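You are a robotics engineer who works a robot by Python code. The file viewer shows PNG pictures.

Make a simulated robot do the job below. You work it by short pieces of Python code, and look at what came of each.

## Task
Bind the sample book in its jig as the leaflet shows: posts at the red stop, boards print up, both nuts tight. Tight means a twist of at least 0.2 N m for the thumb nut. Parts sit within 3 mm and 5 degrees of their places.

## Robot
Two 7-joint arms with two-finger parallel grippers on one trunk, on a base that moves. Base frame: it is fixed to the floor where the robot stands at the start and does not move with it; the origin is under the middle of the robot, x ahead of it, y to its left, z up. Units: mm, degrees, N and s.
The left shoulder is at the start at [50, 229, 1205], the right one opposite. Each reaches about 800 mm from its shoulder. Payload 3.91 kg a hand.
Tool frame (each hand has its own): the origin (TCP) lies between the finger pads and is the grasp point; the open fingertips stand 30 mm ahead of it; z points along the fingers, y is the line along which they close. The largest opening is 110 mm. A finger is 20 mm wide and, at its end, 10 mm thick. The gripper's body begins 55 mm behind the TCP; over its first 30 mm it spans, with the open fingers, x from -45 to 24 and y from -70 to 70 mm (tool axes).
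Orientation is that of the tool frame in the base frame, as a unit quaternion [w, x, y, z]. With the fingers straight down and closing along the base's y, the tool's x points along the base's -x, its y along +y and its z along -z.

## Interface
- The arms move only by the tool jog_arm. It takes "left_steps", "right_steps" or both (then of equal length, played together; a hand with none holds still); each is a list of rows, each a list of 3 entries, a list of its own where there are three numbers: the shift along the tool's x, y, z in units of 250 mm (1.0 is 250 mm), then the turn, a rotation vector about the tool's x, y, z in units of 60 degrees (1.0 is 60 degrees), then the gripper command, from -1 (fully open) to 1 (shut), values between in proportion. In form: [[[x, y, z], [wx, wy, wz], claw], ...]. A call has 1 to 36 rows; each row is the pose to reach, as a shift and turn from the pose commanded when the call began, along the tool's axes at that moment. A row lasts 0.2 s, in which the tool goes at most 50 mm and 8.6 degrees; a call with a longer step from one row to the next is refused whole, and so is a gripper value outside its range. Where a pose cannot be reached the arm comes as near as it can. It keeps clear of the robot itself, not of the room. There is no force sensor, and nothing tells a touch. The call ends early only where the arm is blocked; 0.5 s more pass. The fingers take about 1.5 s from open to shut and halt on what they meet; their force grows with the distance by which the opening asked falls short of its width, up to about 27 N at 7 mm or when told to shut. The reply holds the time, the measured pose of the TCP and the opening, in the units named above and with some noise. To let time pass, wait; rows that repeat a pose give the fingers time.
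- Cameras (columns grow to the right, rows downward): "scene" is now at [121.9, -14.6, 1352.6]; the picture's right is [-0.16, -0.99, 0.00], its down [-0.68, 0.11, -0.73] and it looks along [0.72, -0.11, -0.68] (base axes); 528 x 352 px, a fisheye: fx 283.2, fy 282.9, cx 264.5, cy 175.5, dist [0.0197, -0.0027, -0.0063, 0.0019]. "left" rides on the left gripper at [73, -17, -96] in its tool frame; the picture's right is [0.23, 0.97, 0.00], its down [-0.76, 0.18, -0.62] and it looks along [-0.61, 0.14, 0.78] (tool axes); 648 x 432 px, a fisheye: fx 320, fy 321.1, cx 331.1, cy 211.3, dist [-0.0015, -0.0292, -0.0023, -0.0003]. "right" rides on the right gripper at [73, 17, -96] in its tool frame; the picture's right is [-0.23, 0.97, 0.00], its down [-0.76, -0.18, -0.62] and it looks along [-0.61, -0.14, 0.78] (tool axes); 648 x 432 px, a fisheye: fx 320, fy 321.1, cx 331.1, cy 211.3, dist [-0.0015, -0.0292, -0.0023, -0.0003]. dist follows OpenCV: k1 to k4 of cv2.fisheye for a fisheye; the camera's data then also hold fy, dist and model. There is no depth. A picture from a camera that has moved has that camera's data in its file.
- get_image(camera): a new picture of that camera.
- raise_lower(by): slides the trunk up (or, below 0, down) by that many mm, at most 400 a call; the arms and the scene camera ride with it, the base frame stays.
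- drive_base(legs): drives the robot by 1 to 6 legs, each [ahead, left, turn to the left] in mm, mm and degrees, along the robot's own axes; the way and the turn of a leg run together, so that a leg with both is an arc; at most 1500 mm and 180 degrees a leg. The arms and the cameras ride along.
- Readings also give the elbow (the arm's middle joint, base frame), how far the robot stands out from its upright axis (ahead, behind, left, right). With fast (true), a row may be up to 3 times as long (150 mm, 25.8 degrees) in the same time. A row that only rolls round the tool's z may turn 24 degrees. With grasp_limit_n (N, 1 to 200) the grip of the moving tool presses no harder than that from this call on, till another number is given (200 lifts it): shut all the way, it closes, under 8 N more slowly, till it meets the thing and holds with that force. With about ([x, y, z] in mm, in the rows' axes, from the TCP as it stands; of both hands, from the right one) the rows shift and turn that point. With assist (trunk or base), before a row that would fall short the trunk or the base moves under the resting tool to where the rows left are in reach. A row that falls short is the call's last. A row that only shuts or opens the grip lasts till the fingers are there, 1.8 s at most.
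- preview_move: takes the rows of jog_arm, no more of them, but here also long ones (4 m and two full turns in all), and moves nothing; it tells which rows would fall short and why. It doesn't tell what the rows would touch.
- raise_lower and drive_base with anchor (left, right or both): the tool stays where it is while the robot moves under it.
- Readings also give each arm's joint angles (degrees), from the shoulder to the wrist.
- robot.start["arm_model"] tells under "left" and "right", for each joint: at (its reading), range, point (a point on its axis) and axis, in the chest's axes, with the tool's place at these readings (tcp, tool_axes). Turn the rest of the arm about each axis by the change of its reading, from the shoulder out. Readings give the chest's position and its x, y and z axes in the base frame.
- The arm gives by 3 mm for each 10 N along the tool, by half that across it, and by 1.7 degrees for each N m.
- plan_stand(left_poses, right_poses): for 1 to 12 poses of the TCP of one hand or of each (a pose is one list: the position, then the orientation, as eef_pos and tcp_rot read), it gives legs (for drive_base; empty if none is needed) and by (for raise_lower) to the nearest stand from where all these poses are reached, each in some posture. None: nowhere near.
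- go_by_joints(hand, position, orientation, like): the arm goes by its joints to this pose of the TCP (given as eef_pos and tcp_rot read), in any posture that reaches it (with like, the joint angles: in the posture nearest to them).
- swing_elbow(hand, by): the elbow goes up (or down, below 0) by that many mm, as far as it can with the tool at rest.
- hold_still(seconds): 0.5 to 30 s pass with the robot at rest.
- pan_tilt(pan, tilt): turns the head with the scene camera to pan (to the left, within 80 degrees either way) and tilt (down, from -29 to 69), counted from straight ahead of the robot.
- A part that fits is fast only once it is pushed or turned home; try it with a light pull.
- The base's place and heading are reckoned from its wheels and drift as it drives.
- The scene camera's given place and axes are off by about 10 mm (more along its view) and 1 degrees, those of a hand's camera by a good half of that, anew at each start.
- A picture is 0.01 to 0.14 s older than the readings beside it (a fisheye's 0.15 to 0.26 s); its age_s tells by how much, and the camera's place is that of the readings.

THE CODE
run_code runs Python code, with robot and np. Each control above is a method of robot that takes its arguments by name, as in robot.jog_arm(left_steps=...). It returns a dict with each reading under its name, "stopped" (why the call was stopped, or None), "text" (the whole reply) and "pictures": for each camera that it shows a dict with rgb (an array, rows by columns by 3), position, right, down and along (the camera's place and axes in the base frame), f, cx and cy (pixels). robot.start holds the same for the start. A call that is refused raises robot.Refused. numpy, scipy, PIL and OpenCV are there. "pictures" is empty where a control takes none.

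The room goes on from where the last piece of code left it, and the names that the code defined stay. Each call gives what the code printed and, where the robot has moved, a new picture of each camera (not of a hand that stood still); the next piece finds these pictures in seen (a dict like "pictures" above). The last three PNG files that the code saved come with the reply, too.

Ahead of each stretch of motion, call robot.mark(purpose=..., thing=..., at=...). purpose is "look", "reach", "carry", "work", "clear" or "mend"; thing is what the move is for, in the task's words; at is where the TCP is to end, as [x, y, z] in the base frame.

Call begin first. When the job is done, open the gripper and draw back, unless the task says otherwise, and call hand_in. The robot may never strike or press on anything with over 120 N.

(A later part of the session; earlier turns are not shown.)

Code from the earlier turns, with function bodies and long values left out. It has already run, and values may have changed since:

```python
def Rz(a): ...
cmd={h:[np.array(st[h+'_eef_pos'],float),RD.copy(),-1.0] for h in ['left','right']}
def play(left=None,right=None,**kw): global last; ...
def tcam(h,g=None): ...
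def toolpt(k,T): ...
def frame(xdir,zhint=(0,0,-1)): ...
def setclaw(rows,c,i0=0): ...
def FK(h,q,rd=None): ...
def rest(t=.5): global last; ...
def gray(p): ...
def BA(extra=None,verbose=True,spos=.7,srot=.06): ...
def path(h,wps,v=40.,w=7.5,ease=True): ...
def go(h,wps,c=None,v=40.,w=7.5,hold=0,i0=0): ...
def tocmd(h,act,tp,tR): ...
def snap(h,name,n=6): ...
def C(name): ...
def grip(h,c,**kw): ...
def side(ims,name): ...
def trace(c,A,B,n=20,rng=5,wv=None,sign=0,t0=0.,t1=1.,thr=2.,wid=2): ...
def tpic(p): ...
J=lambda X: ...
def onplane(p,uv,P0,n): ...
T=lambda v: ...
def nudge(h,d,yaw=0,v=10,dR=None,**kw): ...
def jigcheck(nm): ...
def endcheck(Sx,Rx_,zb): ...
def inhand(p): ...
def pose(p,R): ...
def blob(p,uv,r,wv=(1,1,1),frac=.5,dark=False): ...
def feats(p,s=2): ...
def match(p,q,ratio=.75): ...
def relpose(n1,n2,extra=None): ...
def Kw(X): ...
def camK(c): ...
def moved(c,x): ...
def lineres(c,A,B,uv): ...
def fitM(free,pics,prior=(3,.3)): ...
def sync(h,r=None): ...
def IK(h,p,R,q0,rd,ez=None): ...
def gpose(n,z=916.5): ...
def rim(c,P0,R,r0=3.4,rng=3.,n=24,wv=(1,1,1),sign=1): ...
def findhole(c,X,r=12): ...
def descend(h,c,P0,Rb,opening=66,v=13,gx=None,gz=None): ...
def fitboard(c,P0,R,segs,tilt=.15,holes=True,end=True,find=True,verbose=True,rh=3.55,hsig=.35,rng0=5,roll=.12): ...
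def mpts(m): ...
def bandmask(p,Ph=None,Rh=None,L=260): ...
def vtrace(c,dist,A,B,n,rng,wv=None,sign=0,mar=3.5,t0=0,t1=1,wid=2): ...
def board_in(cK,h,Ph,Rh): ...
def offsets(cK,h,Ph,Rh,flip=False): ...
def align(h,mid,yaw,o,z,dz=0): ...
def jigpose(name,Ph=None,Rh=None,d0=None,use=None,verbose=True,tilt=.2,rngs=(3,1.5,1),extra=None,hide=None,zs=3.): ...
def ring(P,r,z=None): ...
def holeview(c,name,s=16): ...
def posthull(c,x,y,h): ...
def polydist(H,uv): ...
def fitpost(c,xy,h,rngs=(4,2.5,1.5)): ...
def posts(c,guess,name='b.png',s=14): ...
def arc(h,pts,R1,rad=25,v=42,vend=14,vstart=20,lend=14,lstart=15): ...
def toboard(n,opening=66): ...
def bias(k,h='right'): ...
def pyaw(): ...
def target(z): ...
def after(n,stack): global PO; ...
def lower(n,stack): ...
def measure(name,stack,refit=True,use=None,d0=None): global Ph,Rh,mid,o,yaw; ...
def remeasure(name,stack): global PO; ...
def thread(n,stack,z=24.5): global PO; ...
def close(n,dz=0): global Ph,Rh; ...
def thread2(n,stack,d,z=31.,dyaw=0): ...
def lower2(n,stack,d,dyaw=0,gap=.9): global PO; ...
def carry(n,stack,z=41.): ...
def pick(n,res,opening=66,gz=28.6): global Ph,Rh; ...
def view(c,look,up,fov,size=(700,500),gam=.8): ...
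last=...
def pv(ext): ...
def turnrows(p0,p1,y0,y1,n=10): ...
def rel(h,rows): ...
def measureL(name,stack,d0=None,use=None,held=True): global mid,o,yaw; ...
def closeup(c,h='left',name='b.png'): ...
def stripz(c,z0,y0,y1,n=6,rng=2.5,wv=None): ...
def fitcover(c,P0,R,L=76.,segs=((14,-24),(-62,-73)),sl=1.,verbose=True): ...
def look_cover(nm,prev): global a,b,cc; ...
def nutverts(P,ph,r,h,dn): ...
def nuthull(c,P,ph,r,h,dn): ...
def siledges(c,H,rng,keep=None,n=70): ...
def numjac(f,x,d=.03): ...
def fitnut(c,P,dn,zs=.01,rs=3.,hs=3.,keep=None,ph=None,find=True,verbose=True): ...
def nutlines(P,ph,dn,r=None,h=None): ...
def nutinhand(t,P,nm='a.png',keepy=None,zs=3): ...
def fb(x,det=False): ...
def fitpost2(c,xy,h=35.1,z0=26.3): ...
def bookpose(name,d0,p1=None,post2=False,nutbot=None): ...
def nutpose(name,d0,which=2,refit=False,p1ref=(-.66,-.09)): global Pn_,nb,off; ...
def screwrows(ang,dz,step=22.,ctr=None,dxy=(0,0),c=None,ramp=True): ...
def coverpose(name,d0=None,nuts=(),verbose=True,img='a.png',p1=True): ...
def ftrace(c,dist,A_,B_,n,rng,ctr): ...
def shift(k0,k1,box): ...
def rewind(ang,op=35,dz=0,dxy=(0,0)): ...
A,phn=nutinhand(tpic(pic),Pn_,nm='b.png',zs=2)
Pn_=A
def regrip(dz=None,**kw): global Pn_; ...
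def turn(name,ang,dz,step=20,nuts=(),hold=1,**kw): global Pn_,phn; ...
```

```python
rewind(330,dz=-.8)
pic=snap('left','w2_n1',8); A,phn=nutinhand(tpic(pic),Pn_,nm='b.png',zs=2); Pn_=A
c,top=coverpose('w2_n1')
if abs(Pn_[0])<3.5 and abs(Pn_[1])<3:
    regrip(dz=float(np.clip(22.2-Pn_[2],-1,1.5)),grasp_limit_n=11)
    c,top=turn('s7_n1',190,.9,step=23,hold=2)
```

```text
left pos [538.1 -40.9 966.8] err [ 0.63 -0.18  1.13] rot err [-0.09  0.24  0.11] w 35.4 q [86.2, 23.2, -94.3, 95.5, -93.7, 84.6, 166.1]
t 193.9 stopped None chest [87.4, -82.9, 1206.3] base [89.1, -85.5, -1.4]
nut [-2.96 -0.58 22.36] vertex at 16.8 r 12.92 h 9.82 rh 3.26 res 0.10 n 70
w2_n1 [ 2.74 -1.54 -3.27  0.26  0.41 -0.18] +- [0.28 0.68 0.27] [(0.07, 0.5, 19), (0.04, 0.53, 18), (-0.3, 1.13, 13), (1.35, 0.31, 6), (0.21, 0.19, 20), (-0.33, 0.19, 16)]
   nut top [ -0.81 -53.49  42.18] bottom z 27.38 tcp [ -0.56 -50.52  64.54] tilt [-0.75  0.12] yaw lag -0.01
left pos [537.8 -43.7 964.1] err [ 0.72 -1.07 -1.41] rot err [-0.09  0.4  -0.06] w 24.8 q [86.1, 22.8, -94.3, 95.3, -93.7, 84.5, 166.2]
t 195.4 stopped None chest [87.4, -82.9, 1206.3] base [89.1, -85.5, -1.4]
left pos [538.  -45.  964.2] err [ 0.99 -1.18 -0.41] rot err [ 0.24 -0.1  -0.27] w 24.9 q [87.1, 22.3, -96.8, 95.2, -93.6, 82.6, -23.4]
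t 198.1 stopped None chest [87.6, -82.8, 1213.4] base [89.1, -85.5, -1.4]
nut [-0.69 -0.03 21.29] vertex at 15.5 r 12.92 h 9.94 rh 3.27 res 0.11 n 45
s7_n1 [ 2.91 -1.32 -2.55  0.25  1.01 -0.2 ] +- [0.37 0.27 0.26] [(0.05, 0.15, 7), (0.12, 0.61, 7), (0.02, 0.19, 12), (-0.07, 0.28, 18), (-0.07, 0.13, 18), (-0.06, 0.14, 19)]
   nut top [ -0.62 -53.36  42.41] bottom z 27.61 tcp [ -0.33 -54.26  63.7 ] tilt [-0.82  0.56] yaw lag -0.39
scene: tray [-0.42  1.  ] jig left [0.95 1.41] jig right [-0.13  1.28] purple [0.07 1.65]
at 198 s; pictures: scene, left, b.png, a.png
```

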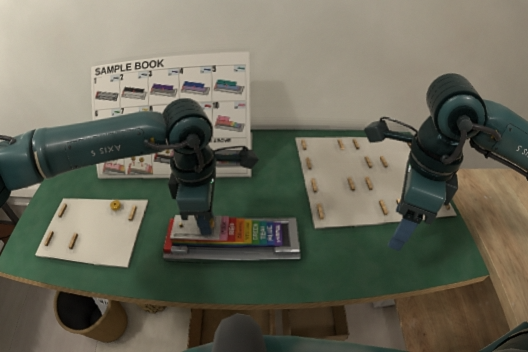

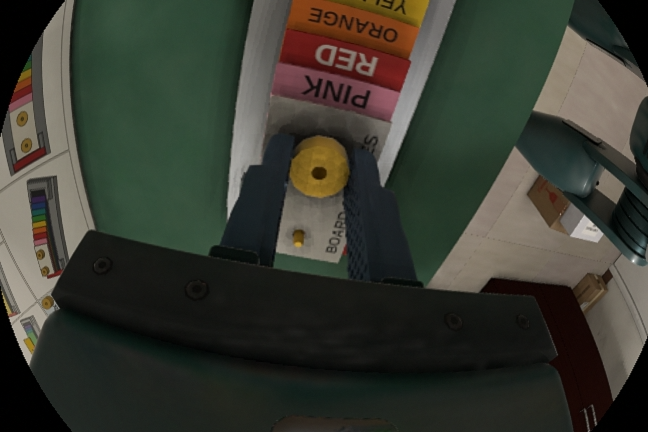

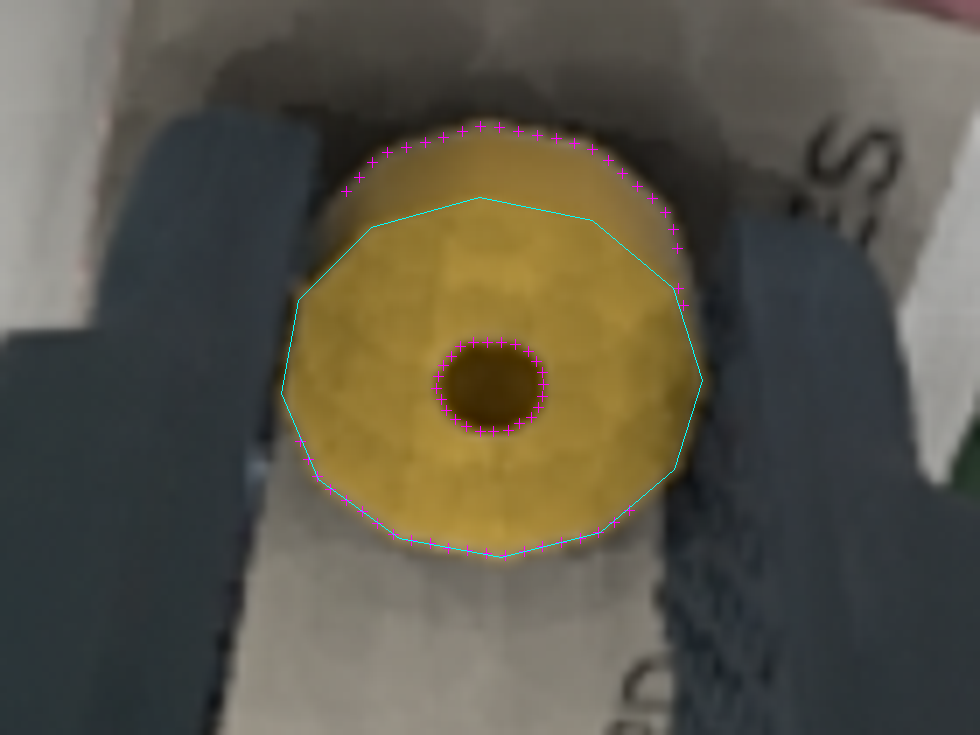

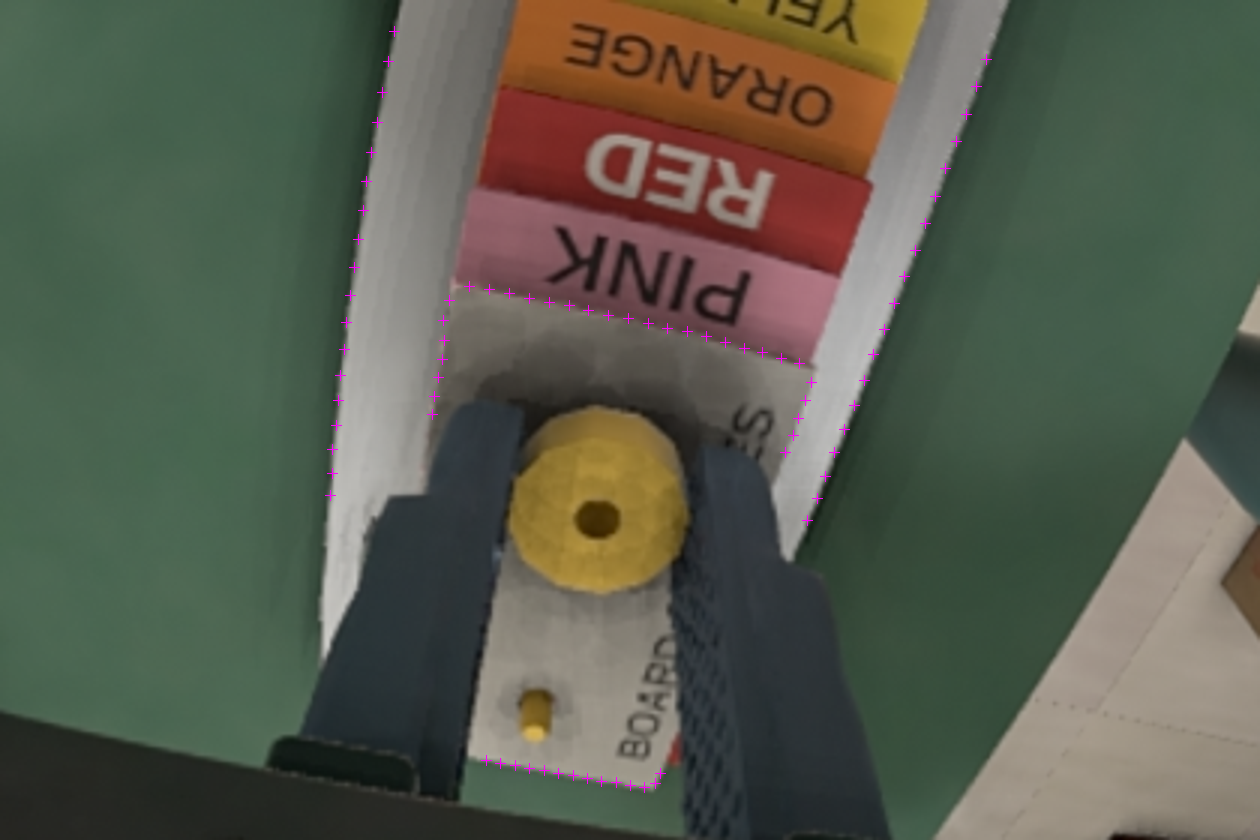

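```python
c,top=turn('s8_n1',138,.5,step=20,hold=2)
```

```text
left pos [538.1 -45.  963.8] err [ 1.32 -2.45 -0.31] rot err [-0.1   0.05  0.05] w 24.9 q [88.8, 22.4, -98.5, 95.3, -91.8, 81.2, -161.3]
t 200.4 stopped None chest [87.5, -82.1, 1210.0] base [89.1, -85.5, -1.4]
nut [-0.68 -0.05 21.27] vertex at 15.5 r 12.92 h 9.82 rh 3.29 res 0.10 n 47
s8_n1 [-0.08  1.11 -2.86  0.12 -0.24 -0.16] +- [0.53 0.7  0.36] [(0.01, 0.14, 30), (0.07, 0.1, 21), (-0.03, 0.13, 18), (0.08, 0.66, 9)]
   nut top [ -1.04 -52.71  41.33] bottom z 26.53 tcp [ -1.52 -52.23  62.59] tilt [0.13 0.12] yaw lag -0.02
scene: tray [-0.1   0.43] jig left [0.26 0.6 ] jig right [-0.19  0.08] purple [0.07 0.69]
at 200 s; pictures: scene, left, b.png, a.png
```

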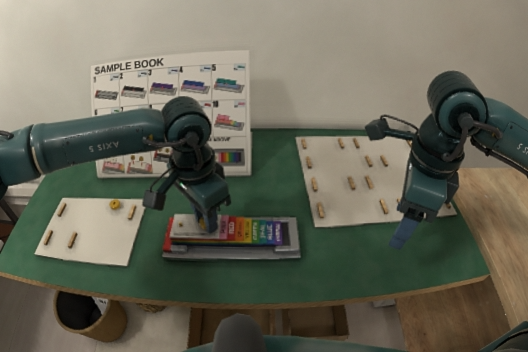

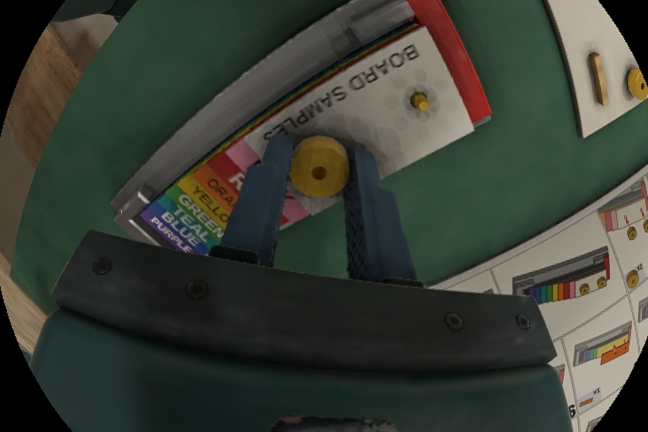

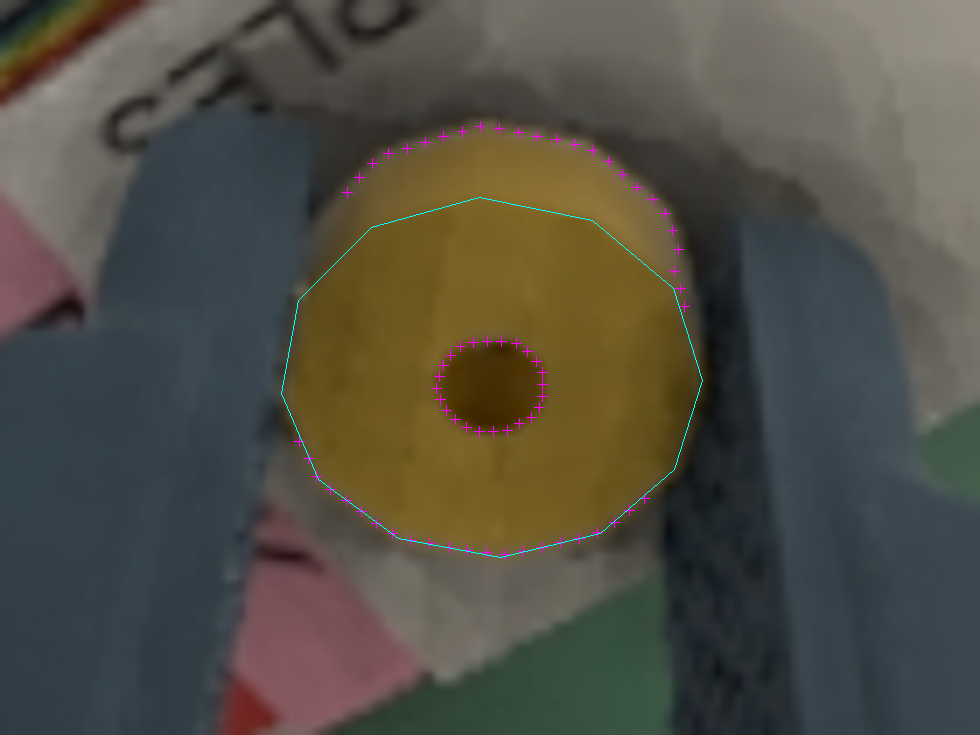

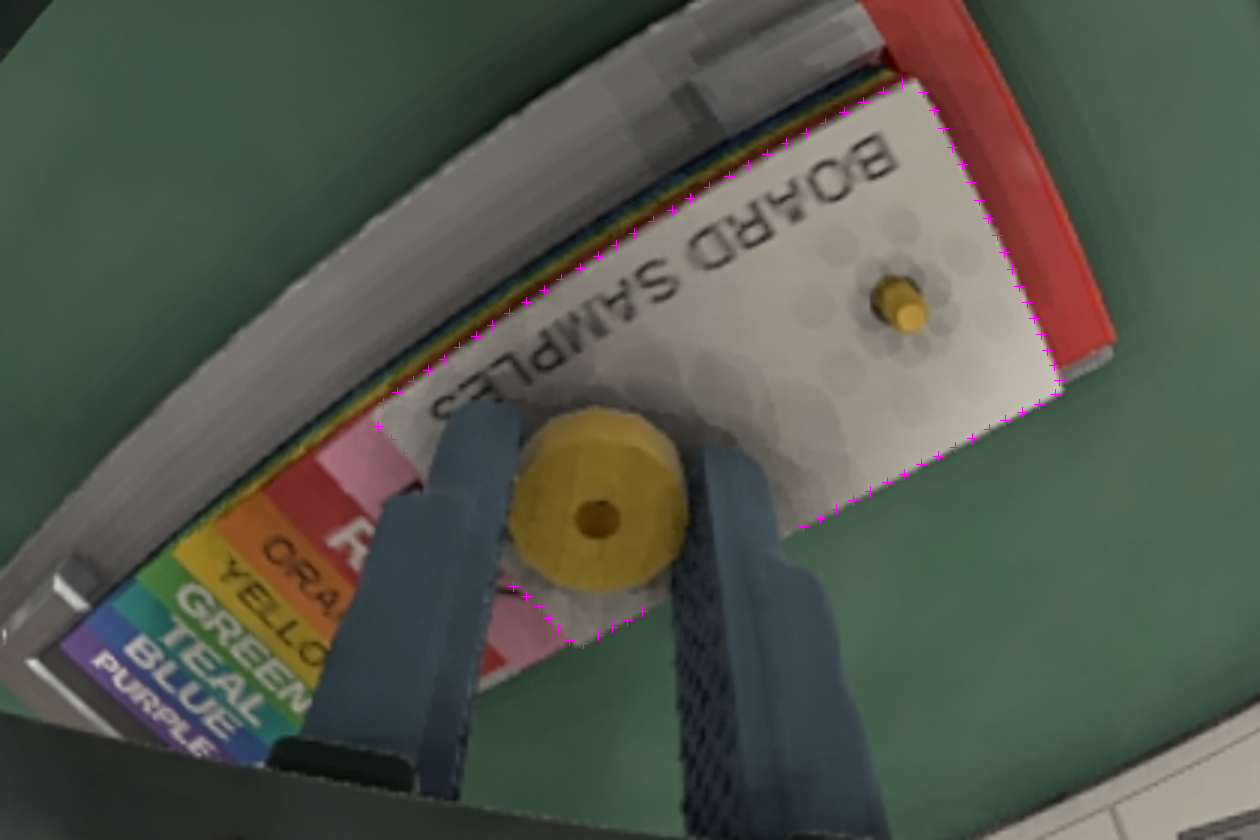

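```python
rewind(330,dz=-.3)
pic=snap('left','w3_n1',8); A,phn=nutinhand(tpic(pic),Pn_,nm='b.png',zs=2); Pn_=A
c,top=coverpose('w3_n1')
if abs(Pn_[0])<3.5 and abs(Pn_[1])<3:
    regrip(dz=float(np.clip(22.2-Pn_[2],-1,1.5)))
    c,top=turn('s9_n1',100,.5,step=20,hold=2)
```

```text
left pos [538.1 -44.8 964.4] err [ 0.98 -2.34 -0.01] rot err [-0.   -0.    0.13] w 34.7 q [85.3, 22.7, -94.4, 95.3, -94.8, 84.3, 168.6]
t 204.6 stopped None chest [86.8, -83.9, 1211.4] base [89.1, -85.5, -1.4]
nut [-0.85 -0.21 21.76] vertex at 16.1 r 12.92 h 9.77 rh 3.31 res 0.10 n 70
w3_n1 [ 2.35  1.38 -2.2   0.16  0.57 -0.26] +- [0.36 0.5  0.26] [(0.02, 0.24, 19), (0.1, 0.22, 17), (-0.06, 0.58, 11), (0.11, 0.28, 8), (-0.09, 0.1, 20)]
   nut top [ -0.88 -52.5   41.48] bottom z 26.68 tcp [ -0.65 -51.65  63.24] tilt [-0.61  0.08] yaw lag -0.22
left pos [538.  -44.8 964.2] err [ 1.03 -2.13 -0.65] rot err [-0.08  0.08 -0.03] w 24.5 q [85.3, 22.7, -94.4, 95.3, -94.8, 84.2, 168.5]
t 205.9 stopped None chest [86.8, -83.9, 1211.4] base [89.1, -85.5, -1.4]
left pos [538.7 -43.9 963.9] err [ 1.09 -0.57 -0.45] rot err [-0.    0.    0.04] w 24.5 q [86.2, 22.5, -95.6, 95.1, -94.2, 83.4, 68.6]
t 207.8 stopped None chest [86.8, -83.8, 1211.4] base [89.1, -85.5, -1.4]
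nut [-1.   -0.03 21.83] vertex at 15.1 r 12.92 h 9.95 rh 3.29 res 0.09 n 46
s9_n1 [ 1.56 -0.31 -2.49 -0.03  0.13 -0.11] +- [0.47 0.79 0.34] [(-0.01, 0.08, 17), (0.02, 0.12, 30), (-0.02, 0.12, 18), (0.06, 0.1, 5)]
   nut top [ -1.05 -52.45  41.26] bottom z 26.46 tcp [ -0.   -52.43  63.08] tilt [-0.13  0.04] yaw lag 0.04
scene: tray [-0.45  0.72] jig left [0.61 0.96] jig right [-0.32  1.03] purple [0.02 1.25]
at 208 s; pictures: scene, left, b.png, a.png
```

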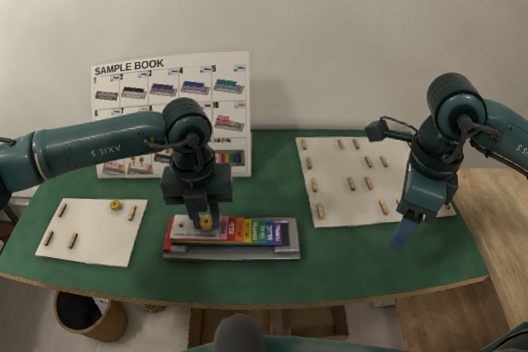

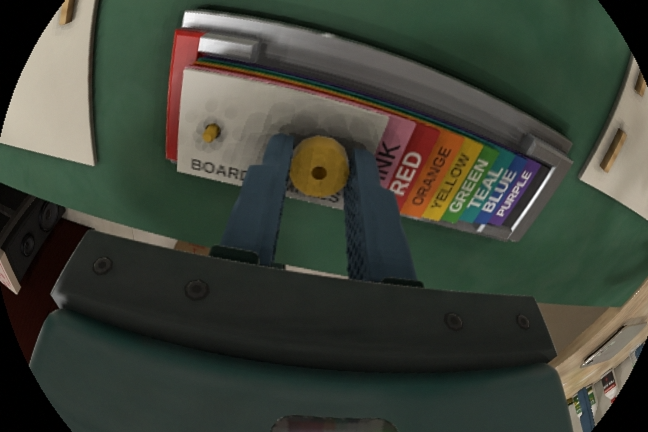

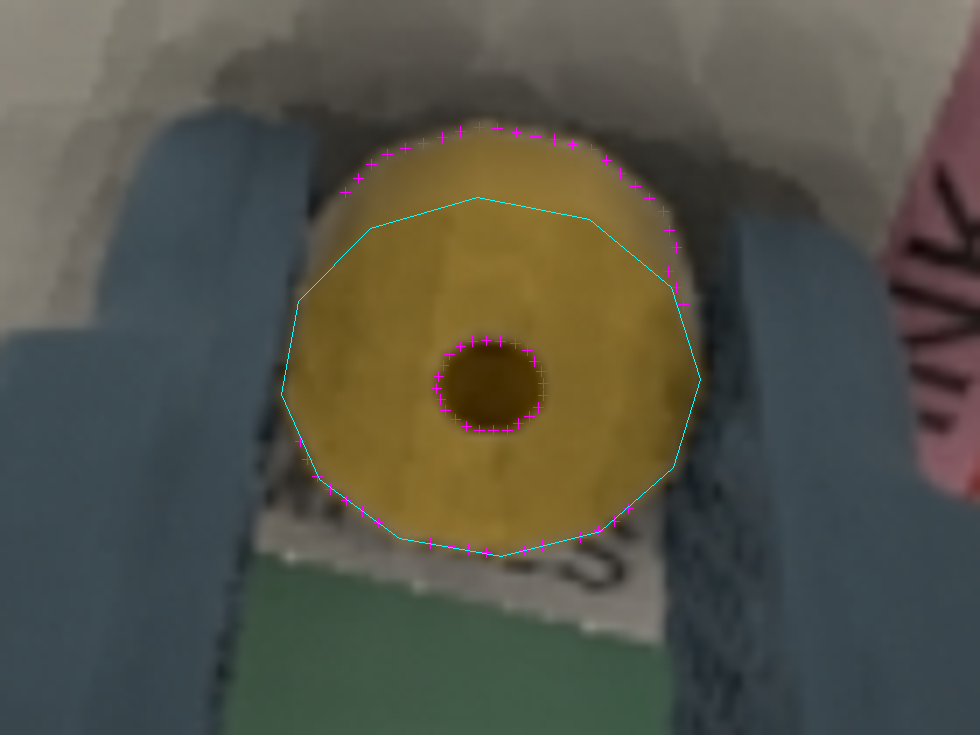

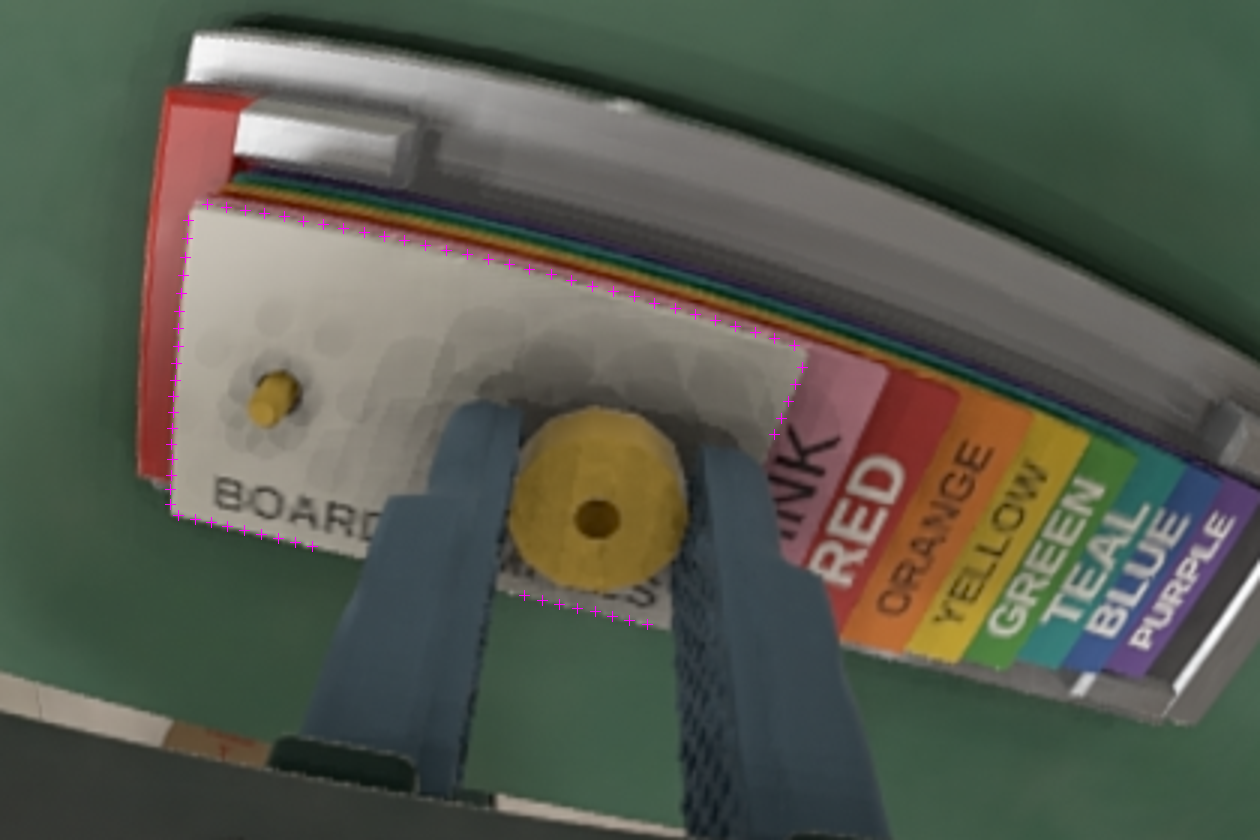

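```python
c,top=turn('s10_n1',110,.4,step=20,hold=2)
```

```text
left pos [535.8 -44.2 962.6] err [-0.35 -0.12 -1.35] rot err [ 0.16 -0.04  0.17] w 24.5 q [88.0, 22.3, -97.6, 95.4, -92.9, 82.0, -40.9]
t 209.9 stopped None chest [88.7, -82.6, 1210.4] base [89.1, -85.5, -1.4]
nut [-0.91 -0.05 21.55] vertex at 15.3 r 12.92 h 9.86 rh 3.26 res 0.08 n 44
s10_n1 [ 4.88 -2.38 -1.04  0.35  0.98 -0.08] +- [0.4  0.27 0.26] [(0.21, 0.36, 7), (-0.09, 0.26, 10), (0.11, 0.26, 11), (-0.01, 0.2, 18), (-0.08, 0.05, 16), (-0.06, 0.34, 20)]
   nut top [ -0.77 -53.71  41.82] bottom z 27.02 tcp [ -0.74 -54.8   63.36] tilt [-0.87  0.6 ] yaw lag -0.01
scene: tray [0.   0.54] jig left [0.53 0.52] jig right [-0.01  0.71] purple [0.26 1.04]
at 210 s; pictures: scene, left, b.png, a.png
```

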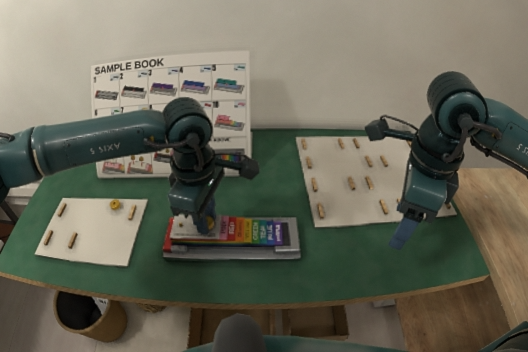

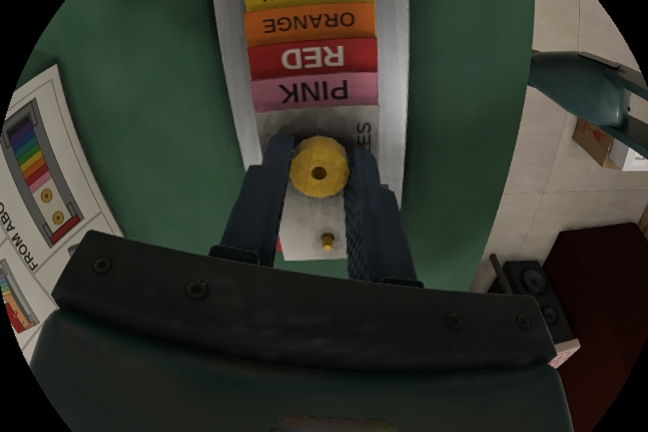

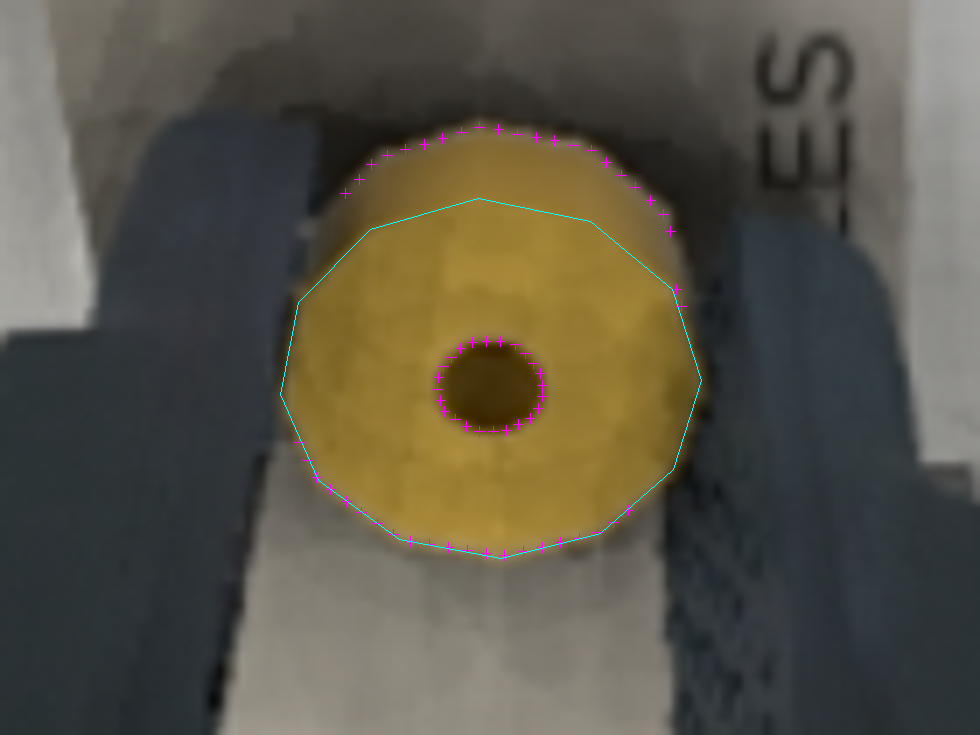

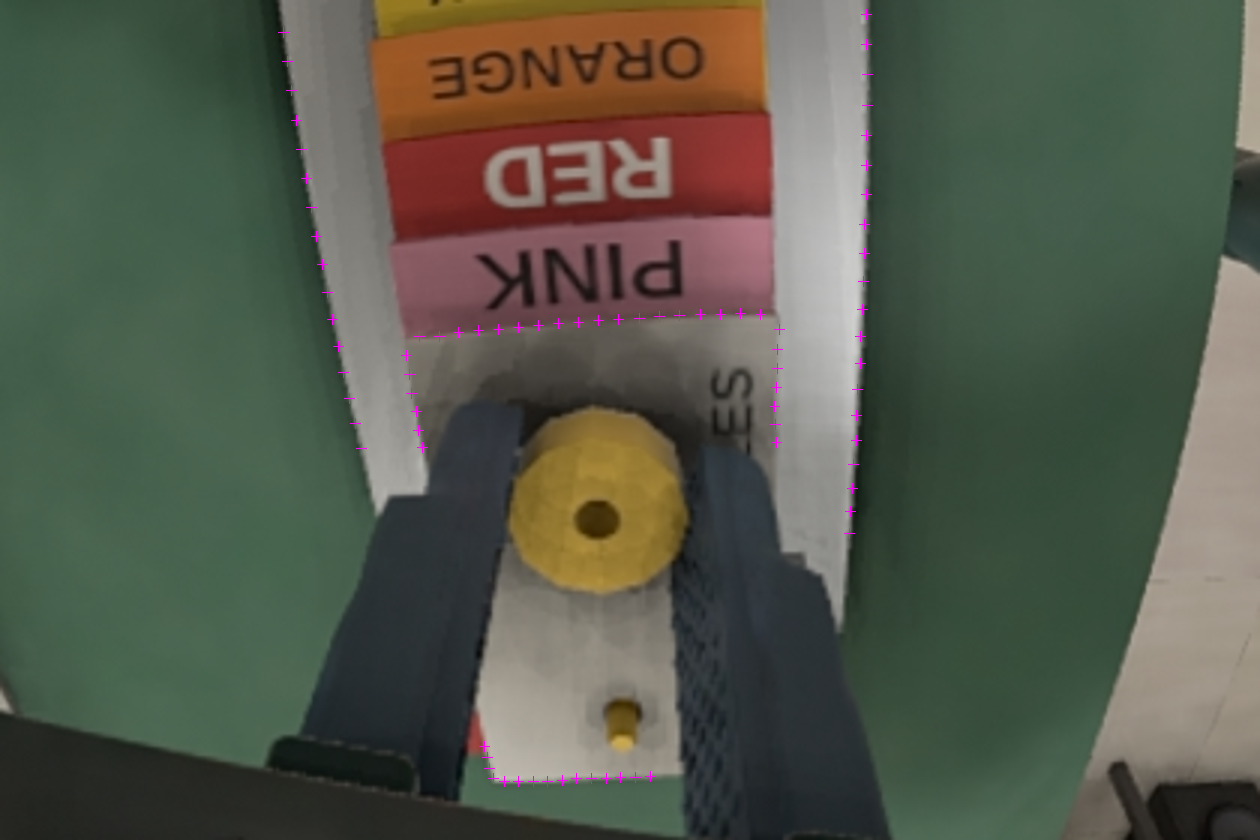

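```python
c,top=turn('s11_n1',122,.5,step=20,hold=2)
```

```text
left pos [535.6 -43.7 962.3] err [-0.55 -1.22 -1.15] rot err [ 0.14 -0.21  0.21] w 24.5 q [88.4, 22.3, -98.5, 95.6, -92.7, 81.2, -162.7]
t 212.0 stopped None chest [88.8, -83.8, 1212.3] base [89.2, -85.5, -1.4]
nut [-0.9  -0.06 21.51] vertex at 15.0 r 12.92 h 9.74 rh 3.26 res 0.09 n 46
s11_n1 [ 2.67  0.36 -1.71  0.11 -0.03 -0.11] +- [0.52 0.68 0.37] [(-0.01, 0.17, 30), (0.07, 0.09, 21), (-0.05, 0.15, 18), (0.05, 0.21, 7)]
   nut top [ -1.13 -52.66  40.53] bottom z 25.73 tcp [ -1.75 -52.08  62.03] tilt [0.17 0.34] yaw lag 0.09
scene: tray [-0.45  0.98] jig left [0.82 1.55] jig right [-0.28  1.26] purple [-0.01  1.69]
at 212 s; pictures: scene, left, b.png, a.png
```

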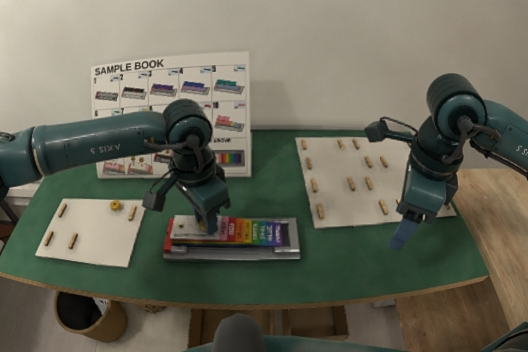

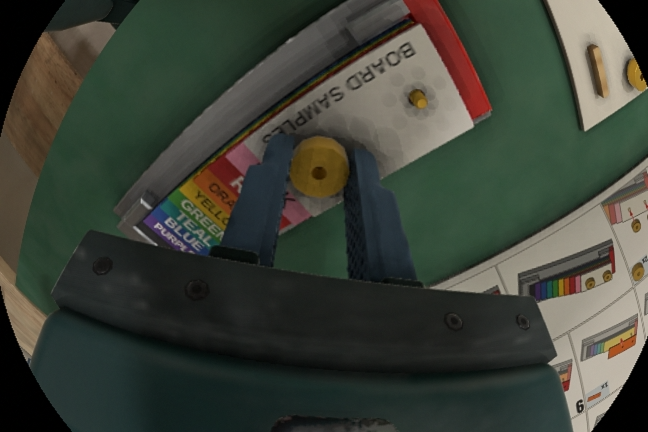

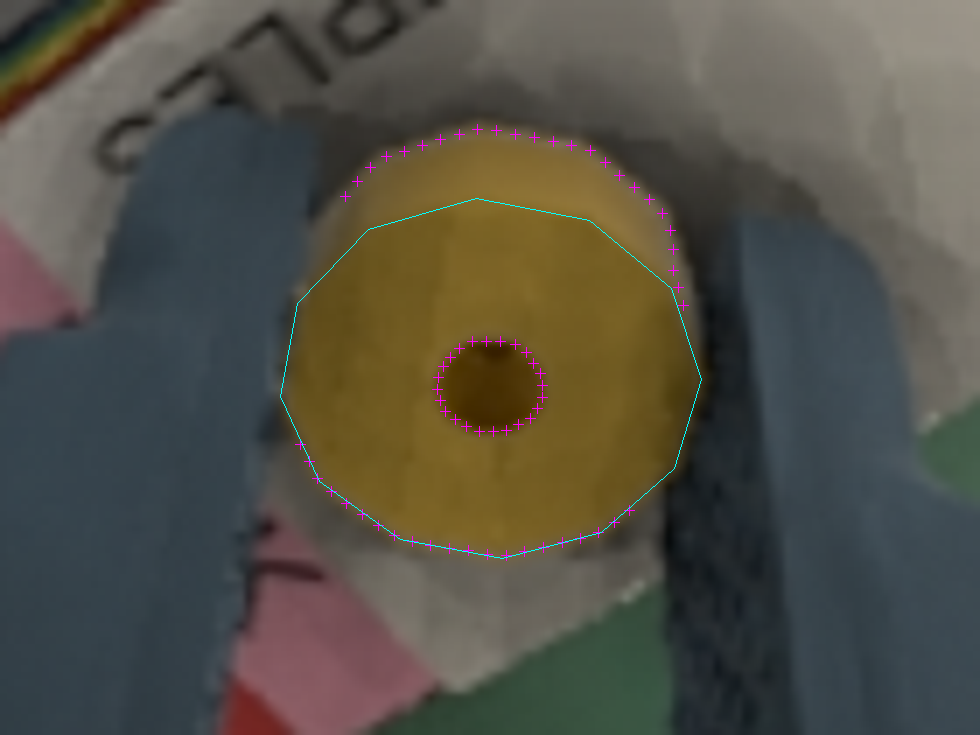

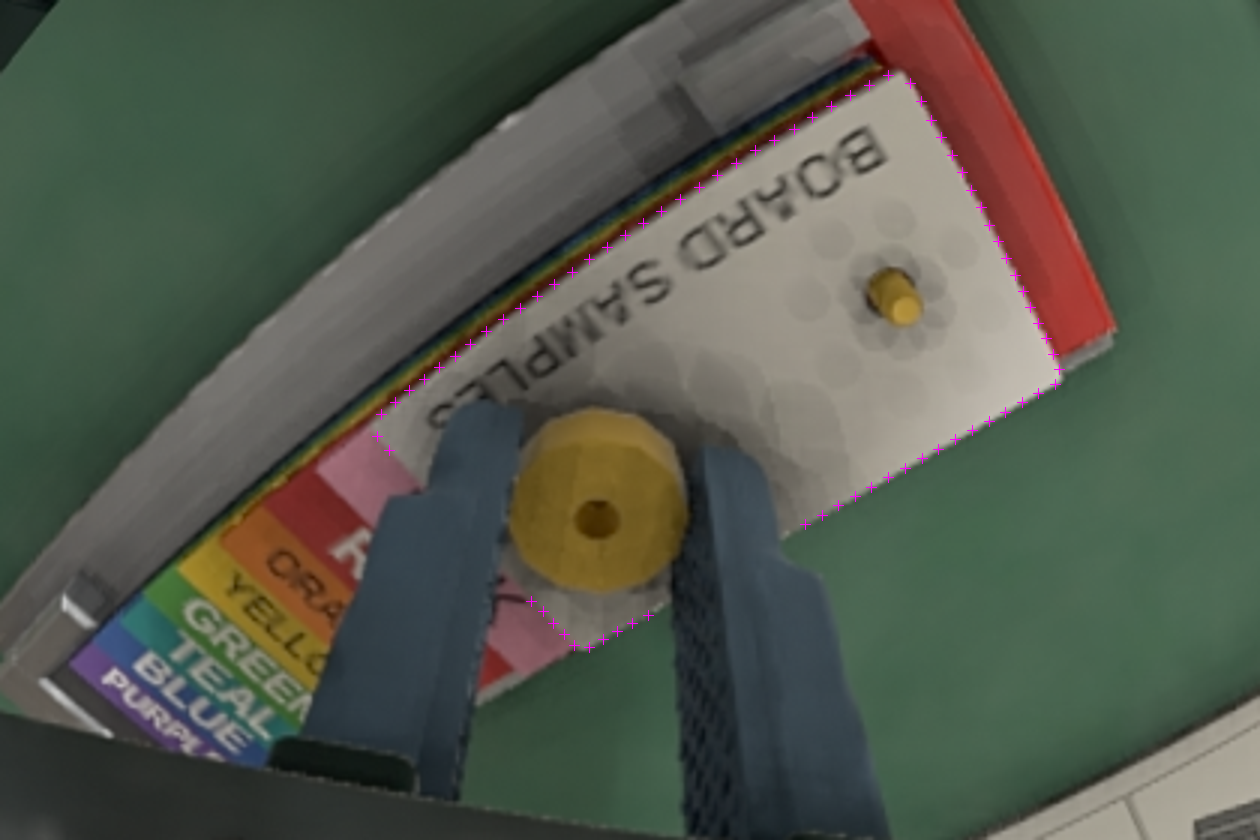

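```python
rewind(330,dz=-.5)
pic=snap('left','w4_n1',8); A,phn=nutinhand(tpic(pic),Pn_,nm='b.png',zs=2); Pn_=A
c,top=coverpose('w4_n1')
if abs(Pn_[0])<3.5 and abs(Pn_[1])<3:
    regrip(dz=float(np.clip(22.2-Pn_[2],-1,1.5)))
    c,top=turn('s12_n1',100,.5,step=20,hold=2)
```

```text
left pos [537.  -43.2 964. ] err [ 0.4  -0.83  0.05] rot err [0.24 0.25 0.27] w 34.8 q [86.0, 22.6, -94.9, 95.3, -94.0, 84.2, 166.9]
t 216.2 stopped None chest [88.1, -84.1, 1208.4] base [89.1, -85.5, -1.4]
nut [-0.88  0.76 21.74] vertex at 15.5 r 12.92 h 9.70 rh 3.27 res 0.12 n 70
w4_n1 [ 2.48 -0.12 -2.76  0.19  0.28 -0.5 ] +- [0.35 0.52 0.26] [(0.01, 0.45, 19), (0.07, 0.22, 17), (0.03, 0.96, 11), (0.16, 0.46, 9), (-0.05, 0.11, 16)]
   nut top [ -1.   -52.44  40.65] bottom z 25.85 tcp [ -1.66 -51.81  62.4 ] tilt [-0.7   0.23] yaw lag -0.20
left pos [537.5 -43.7 962.5] err [ 0.28 -1.12 -1.91] rot err [ 0.08 -0.08  0.11] w 24.7 q [86.1, 22.7, -95.0, 95.5, -94.4, 84.0, 166.9]
t 217.5 stopped None chest [88.0, -84.1, 1208.4] base [89.1, -85.5, -1.4]
left pos [539.  -45.5 963.5] err [ 1.17 -2.24 -0.41] rot err [0.12 0.11 0.09] w 24.9 q [86.7, 22.3, -96.4, 94.8, -93.7, 82.8, 66.6]
t 219.8 stopped None chest [87.7, -82.4, 1212.8] base [89.1, -85.5, -1.4]
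nut [-0.88 -0.09 21.38] vertex at 14.8 r 12.92 h 9.64 rh 3.27 res 0.08 n 43
s12_n1 [ 0.96  0.58 -2.88 -0.03 -0.03 -0.53] +- [0.46 0.78 0.35] [(-0.02, 0.1, 17), (-0.01, 0.13, 30), (0.02, 0.13, 18), (-0.06, 0.14, 5)]
   nut top [ -0.73 -52.42  40.7 ] bottom z 25.90 tcp [  0.15 -52.53  62.09] tilt [0.02 0.1 ] yaw lag -0.26
scene: tray [-0.42  0.91] jig left [0.84 1.46] jig right [-0.28  1.17] purple [0.09 1.19]
at 220 s; pictures: scene, left, b.png, a.png
```

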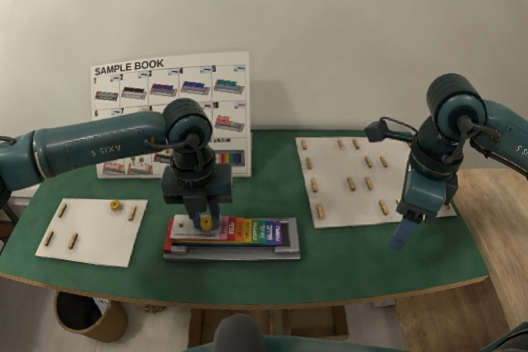

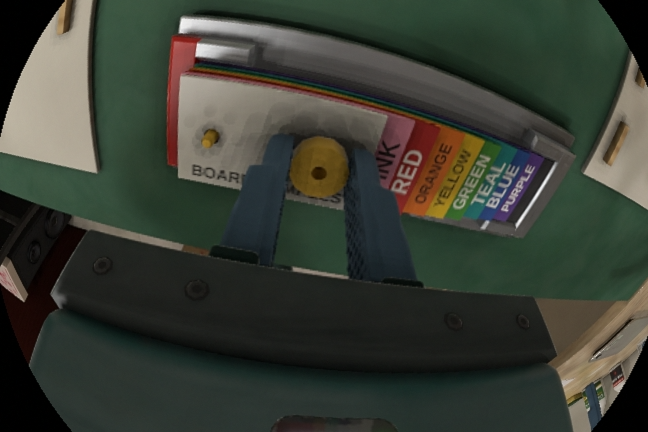

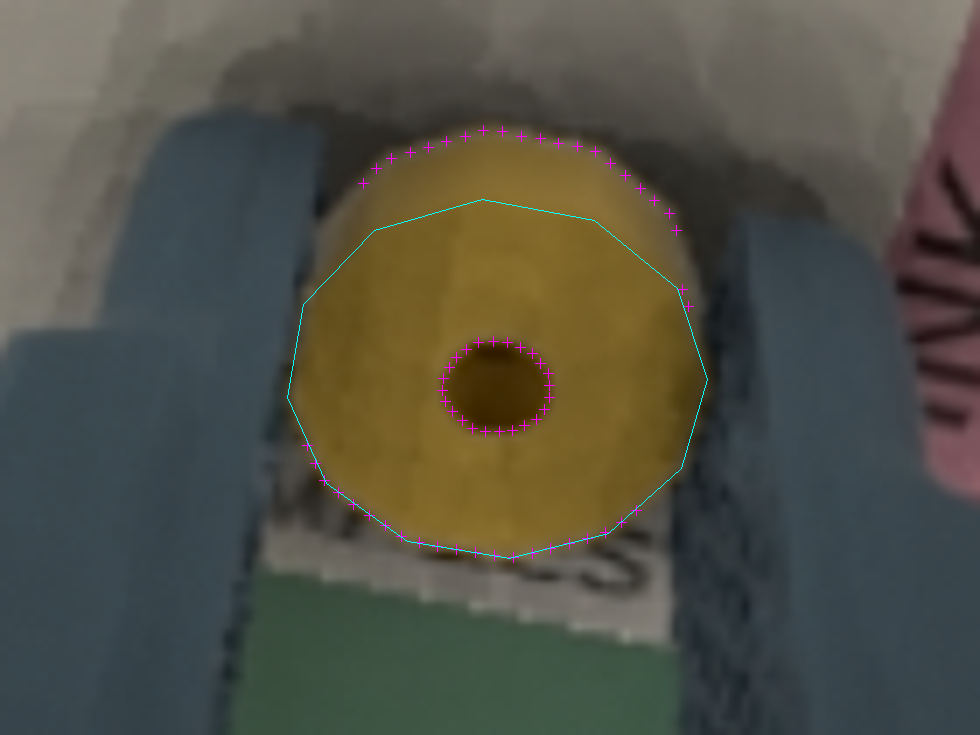

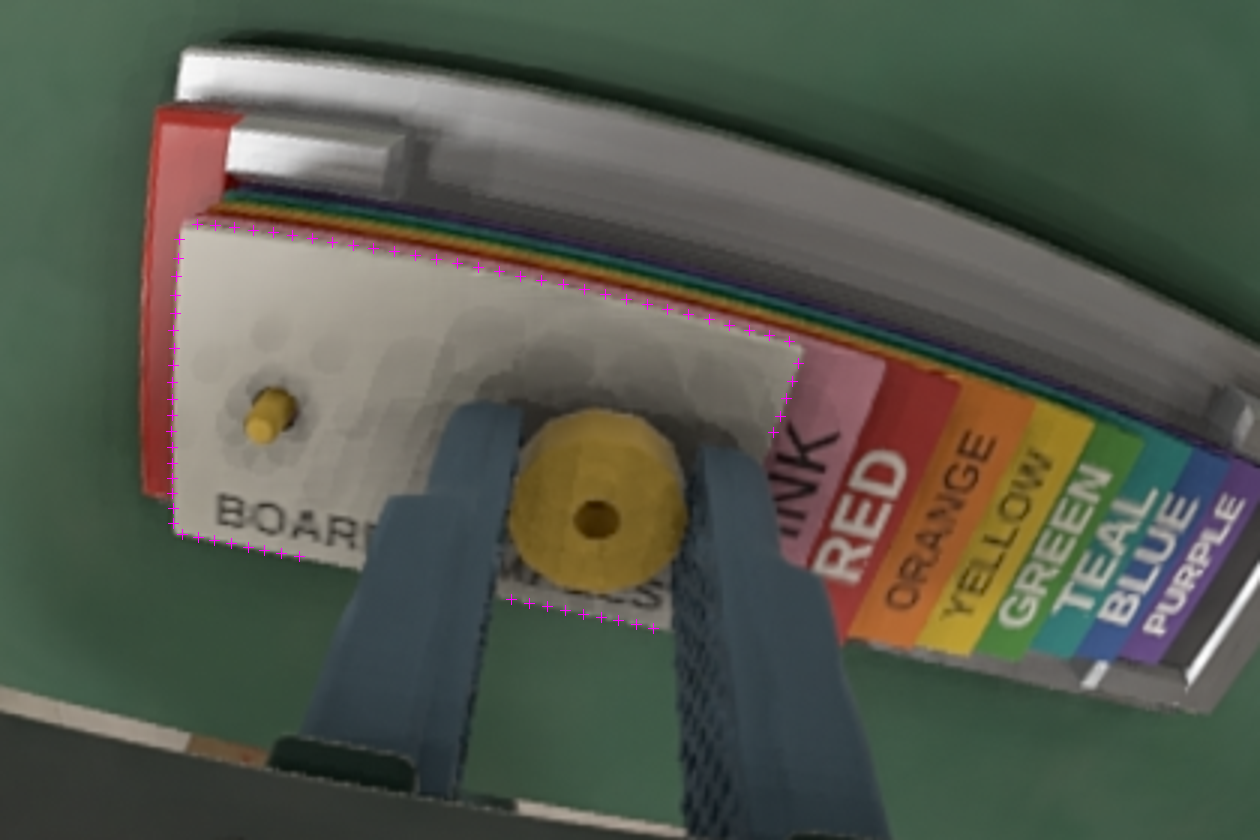

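```python
c,top=turn('s13_n1',70,.3,step=16,hold=2)
```

```text
left pos [538.3 -44.5 962.4] err [ 1.24 -0.57 -1.21] rot err [ 0.18 -0.14  0.18] w 24.9 q [87.1, 22.3, -96.9, 95.2, -93.5, 82.4, -3.1]
t 221.7 stopped None chest [87.7, -82.3, 1212.8] base [89.1, -85.5, -1.4]
nut [-0.85 -0.09 21.36] vertex at 14.8 r 12.92 h 9.66 rh 3.27 res 0.07 n 44
s13_n1 [ 0.33 -5.2  -7.92  2.27  0.01 -0.11] +- [0.39 0.45 0.54] [(-0.02, 1.2, 17), (0.05, 0.17, 12), (0.02, 0.12, 3), (-0.01, 0.26, 17), (0.03, 0.11, 24)]
   nut top [ -1.35 -52.56  37.17] bottom z 22.37 tcp [ -1.16 -54.26  58.47] tilt [0.13 2.34] yaw lag 0.03
scene: tray [-0.41  0.91] jig left [0.84 1.4 ] jig right [-0.32  1.15] purple [0.02 1.58]
at 222 s; pictures: scene, left, b.png, a.png
```

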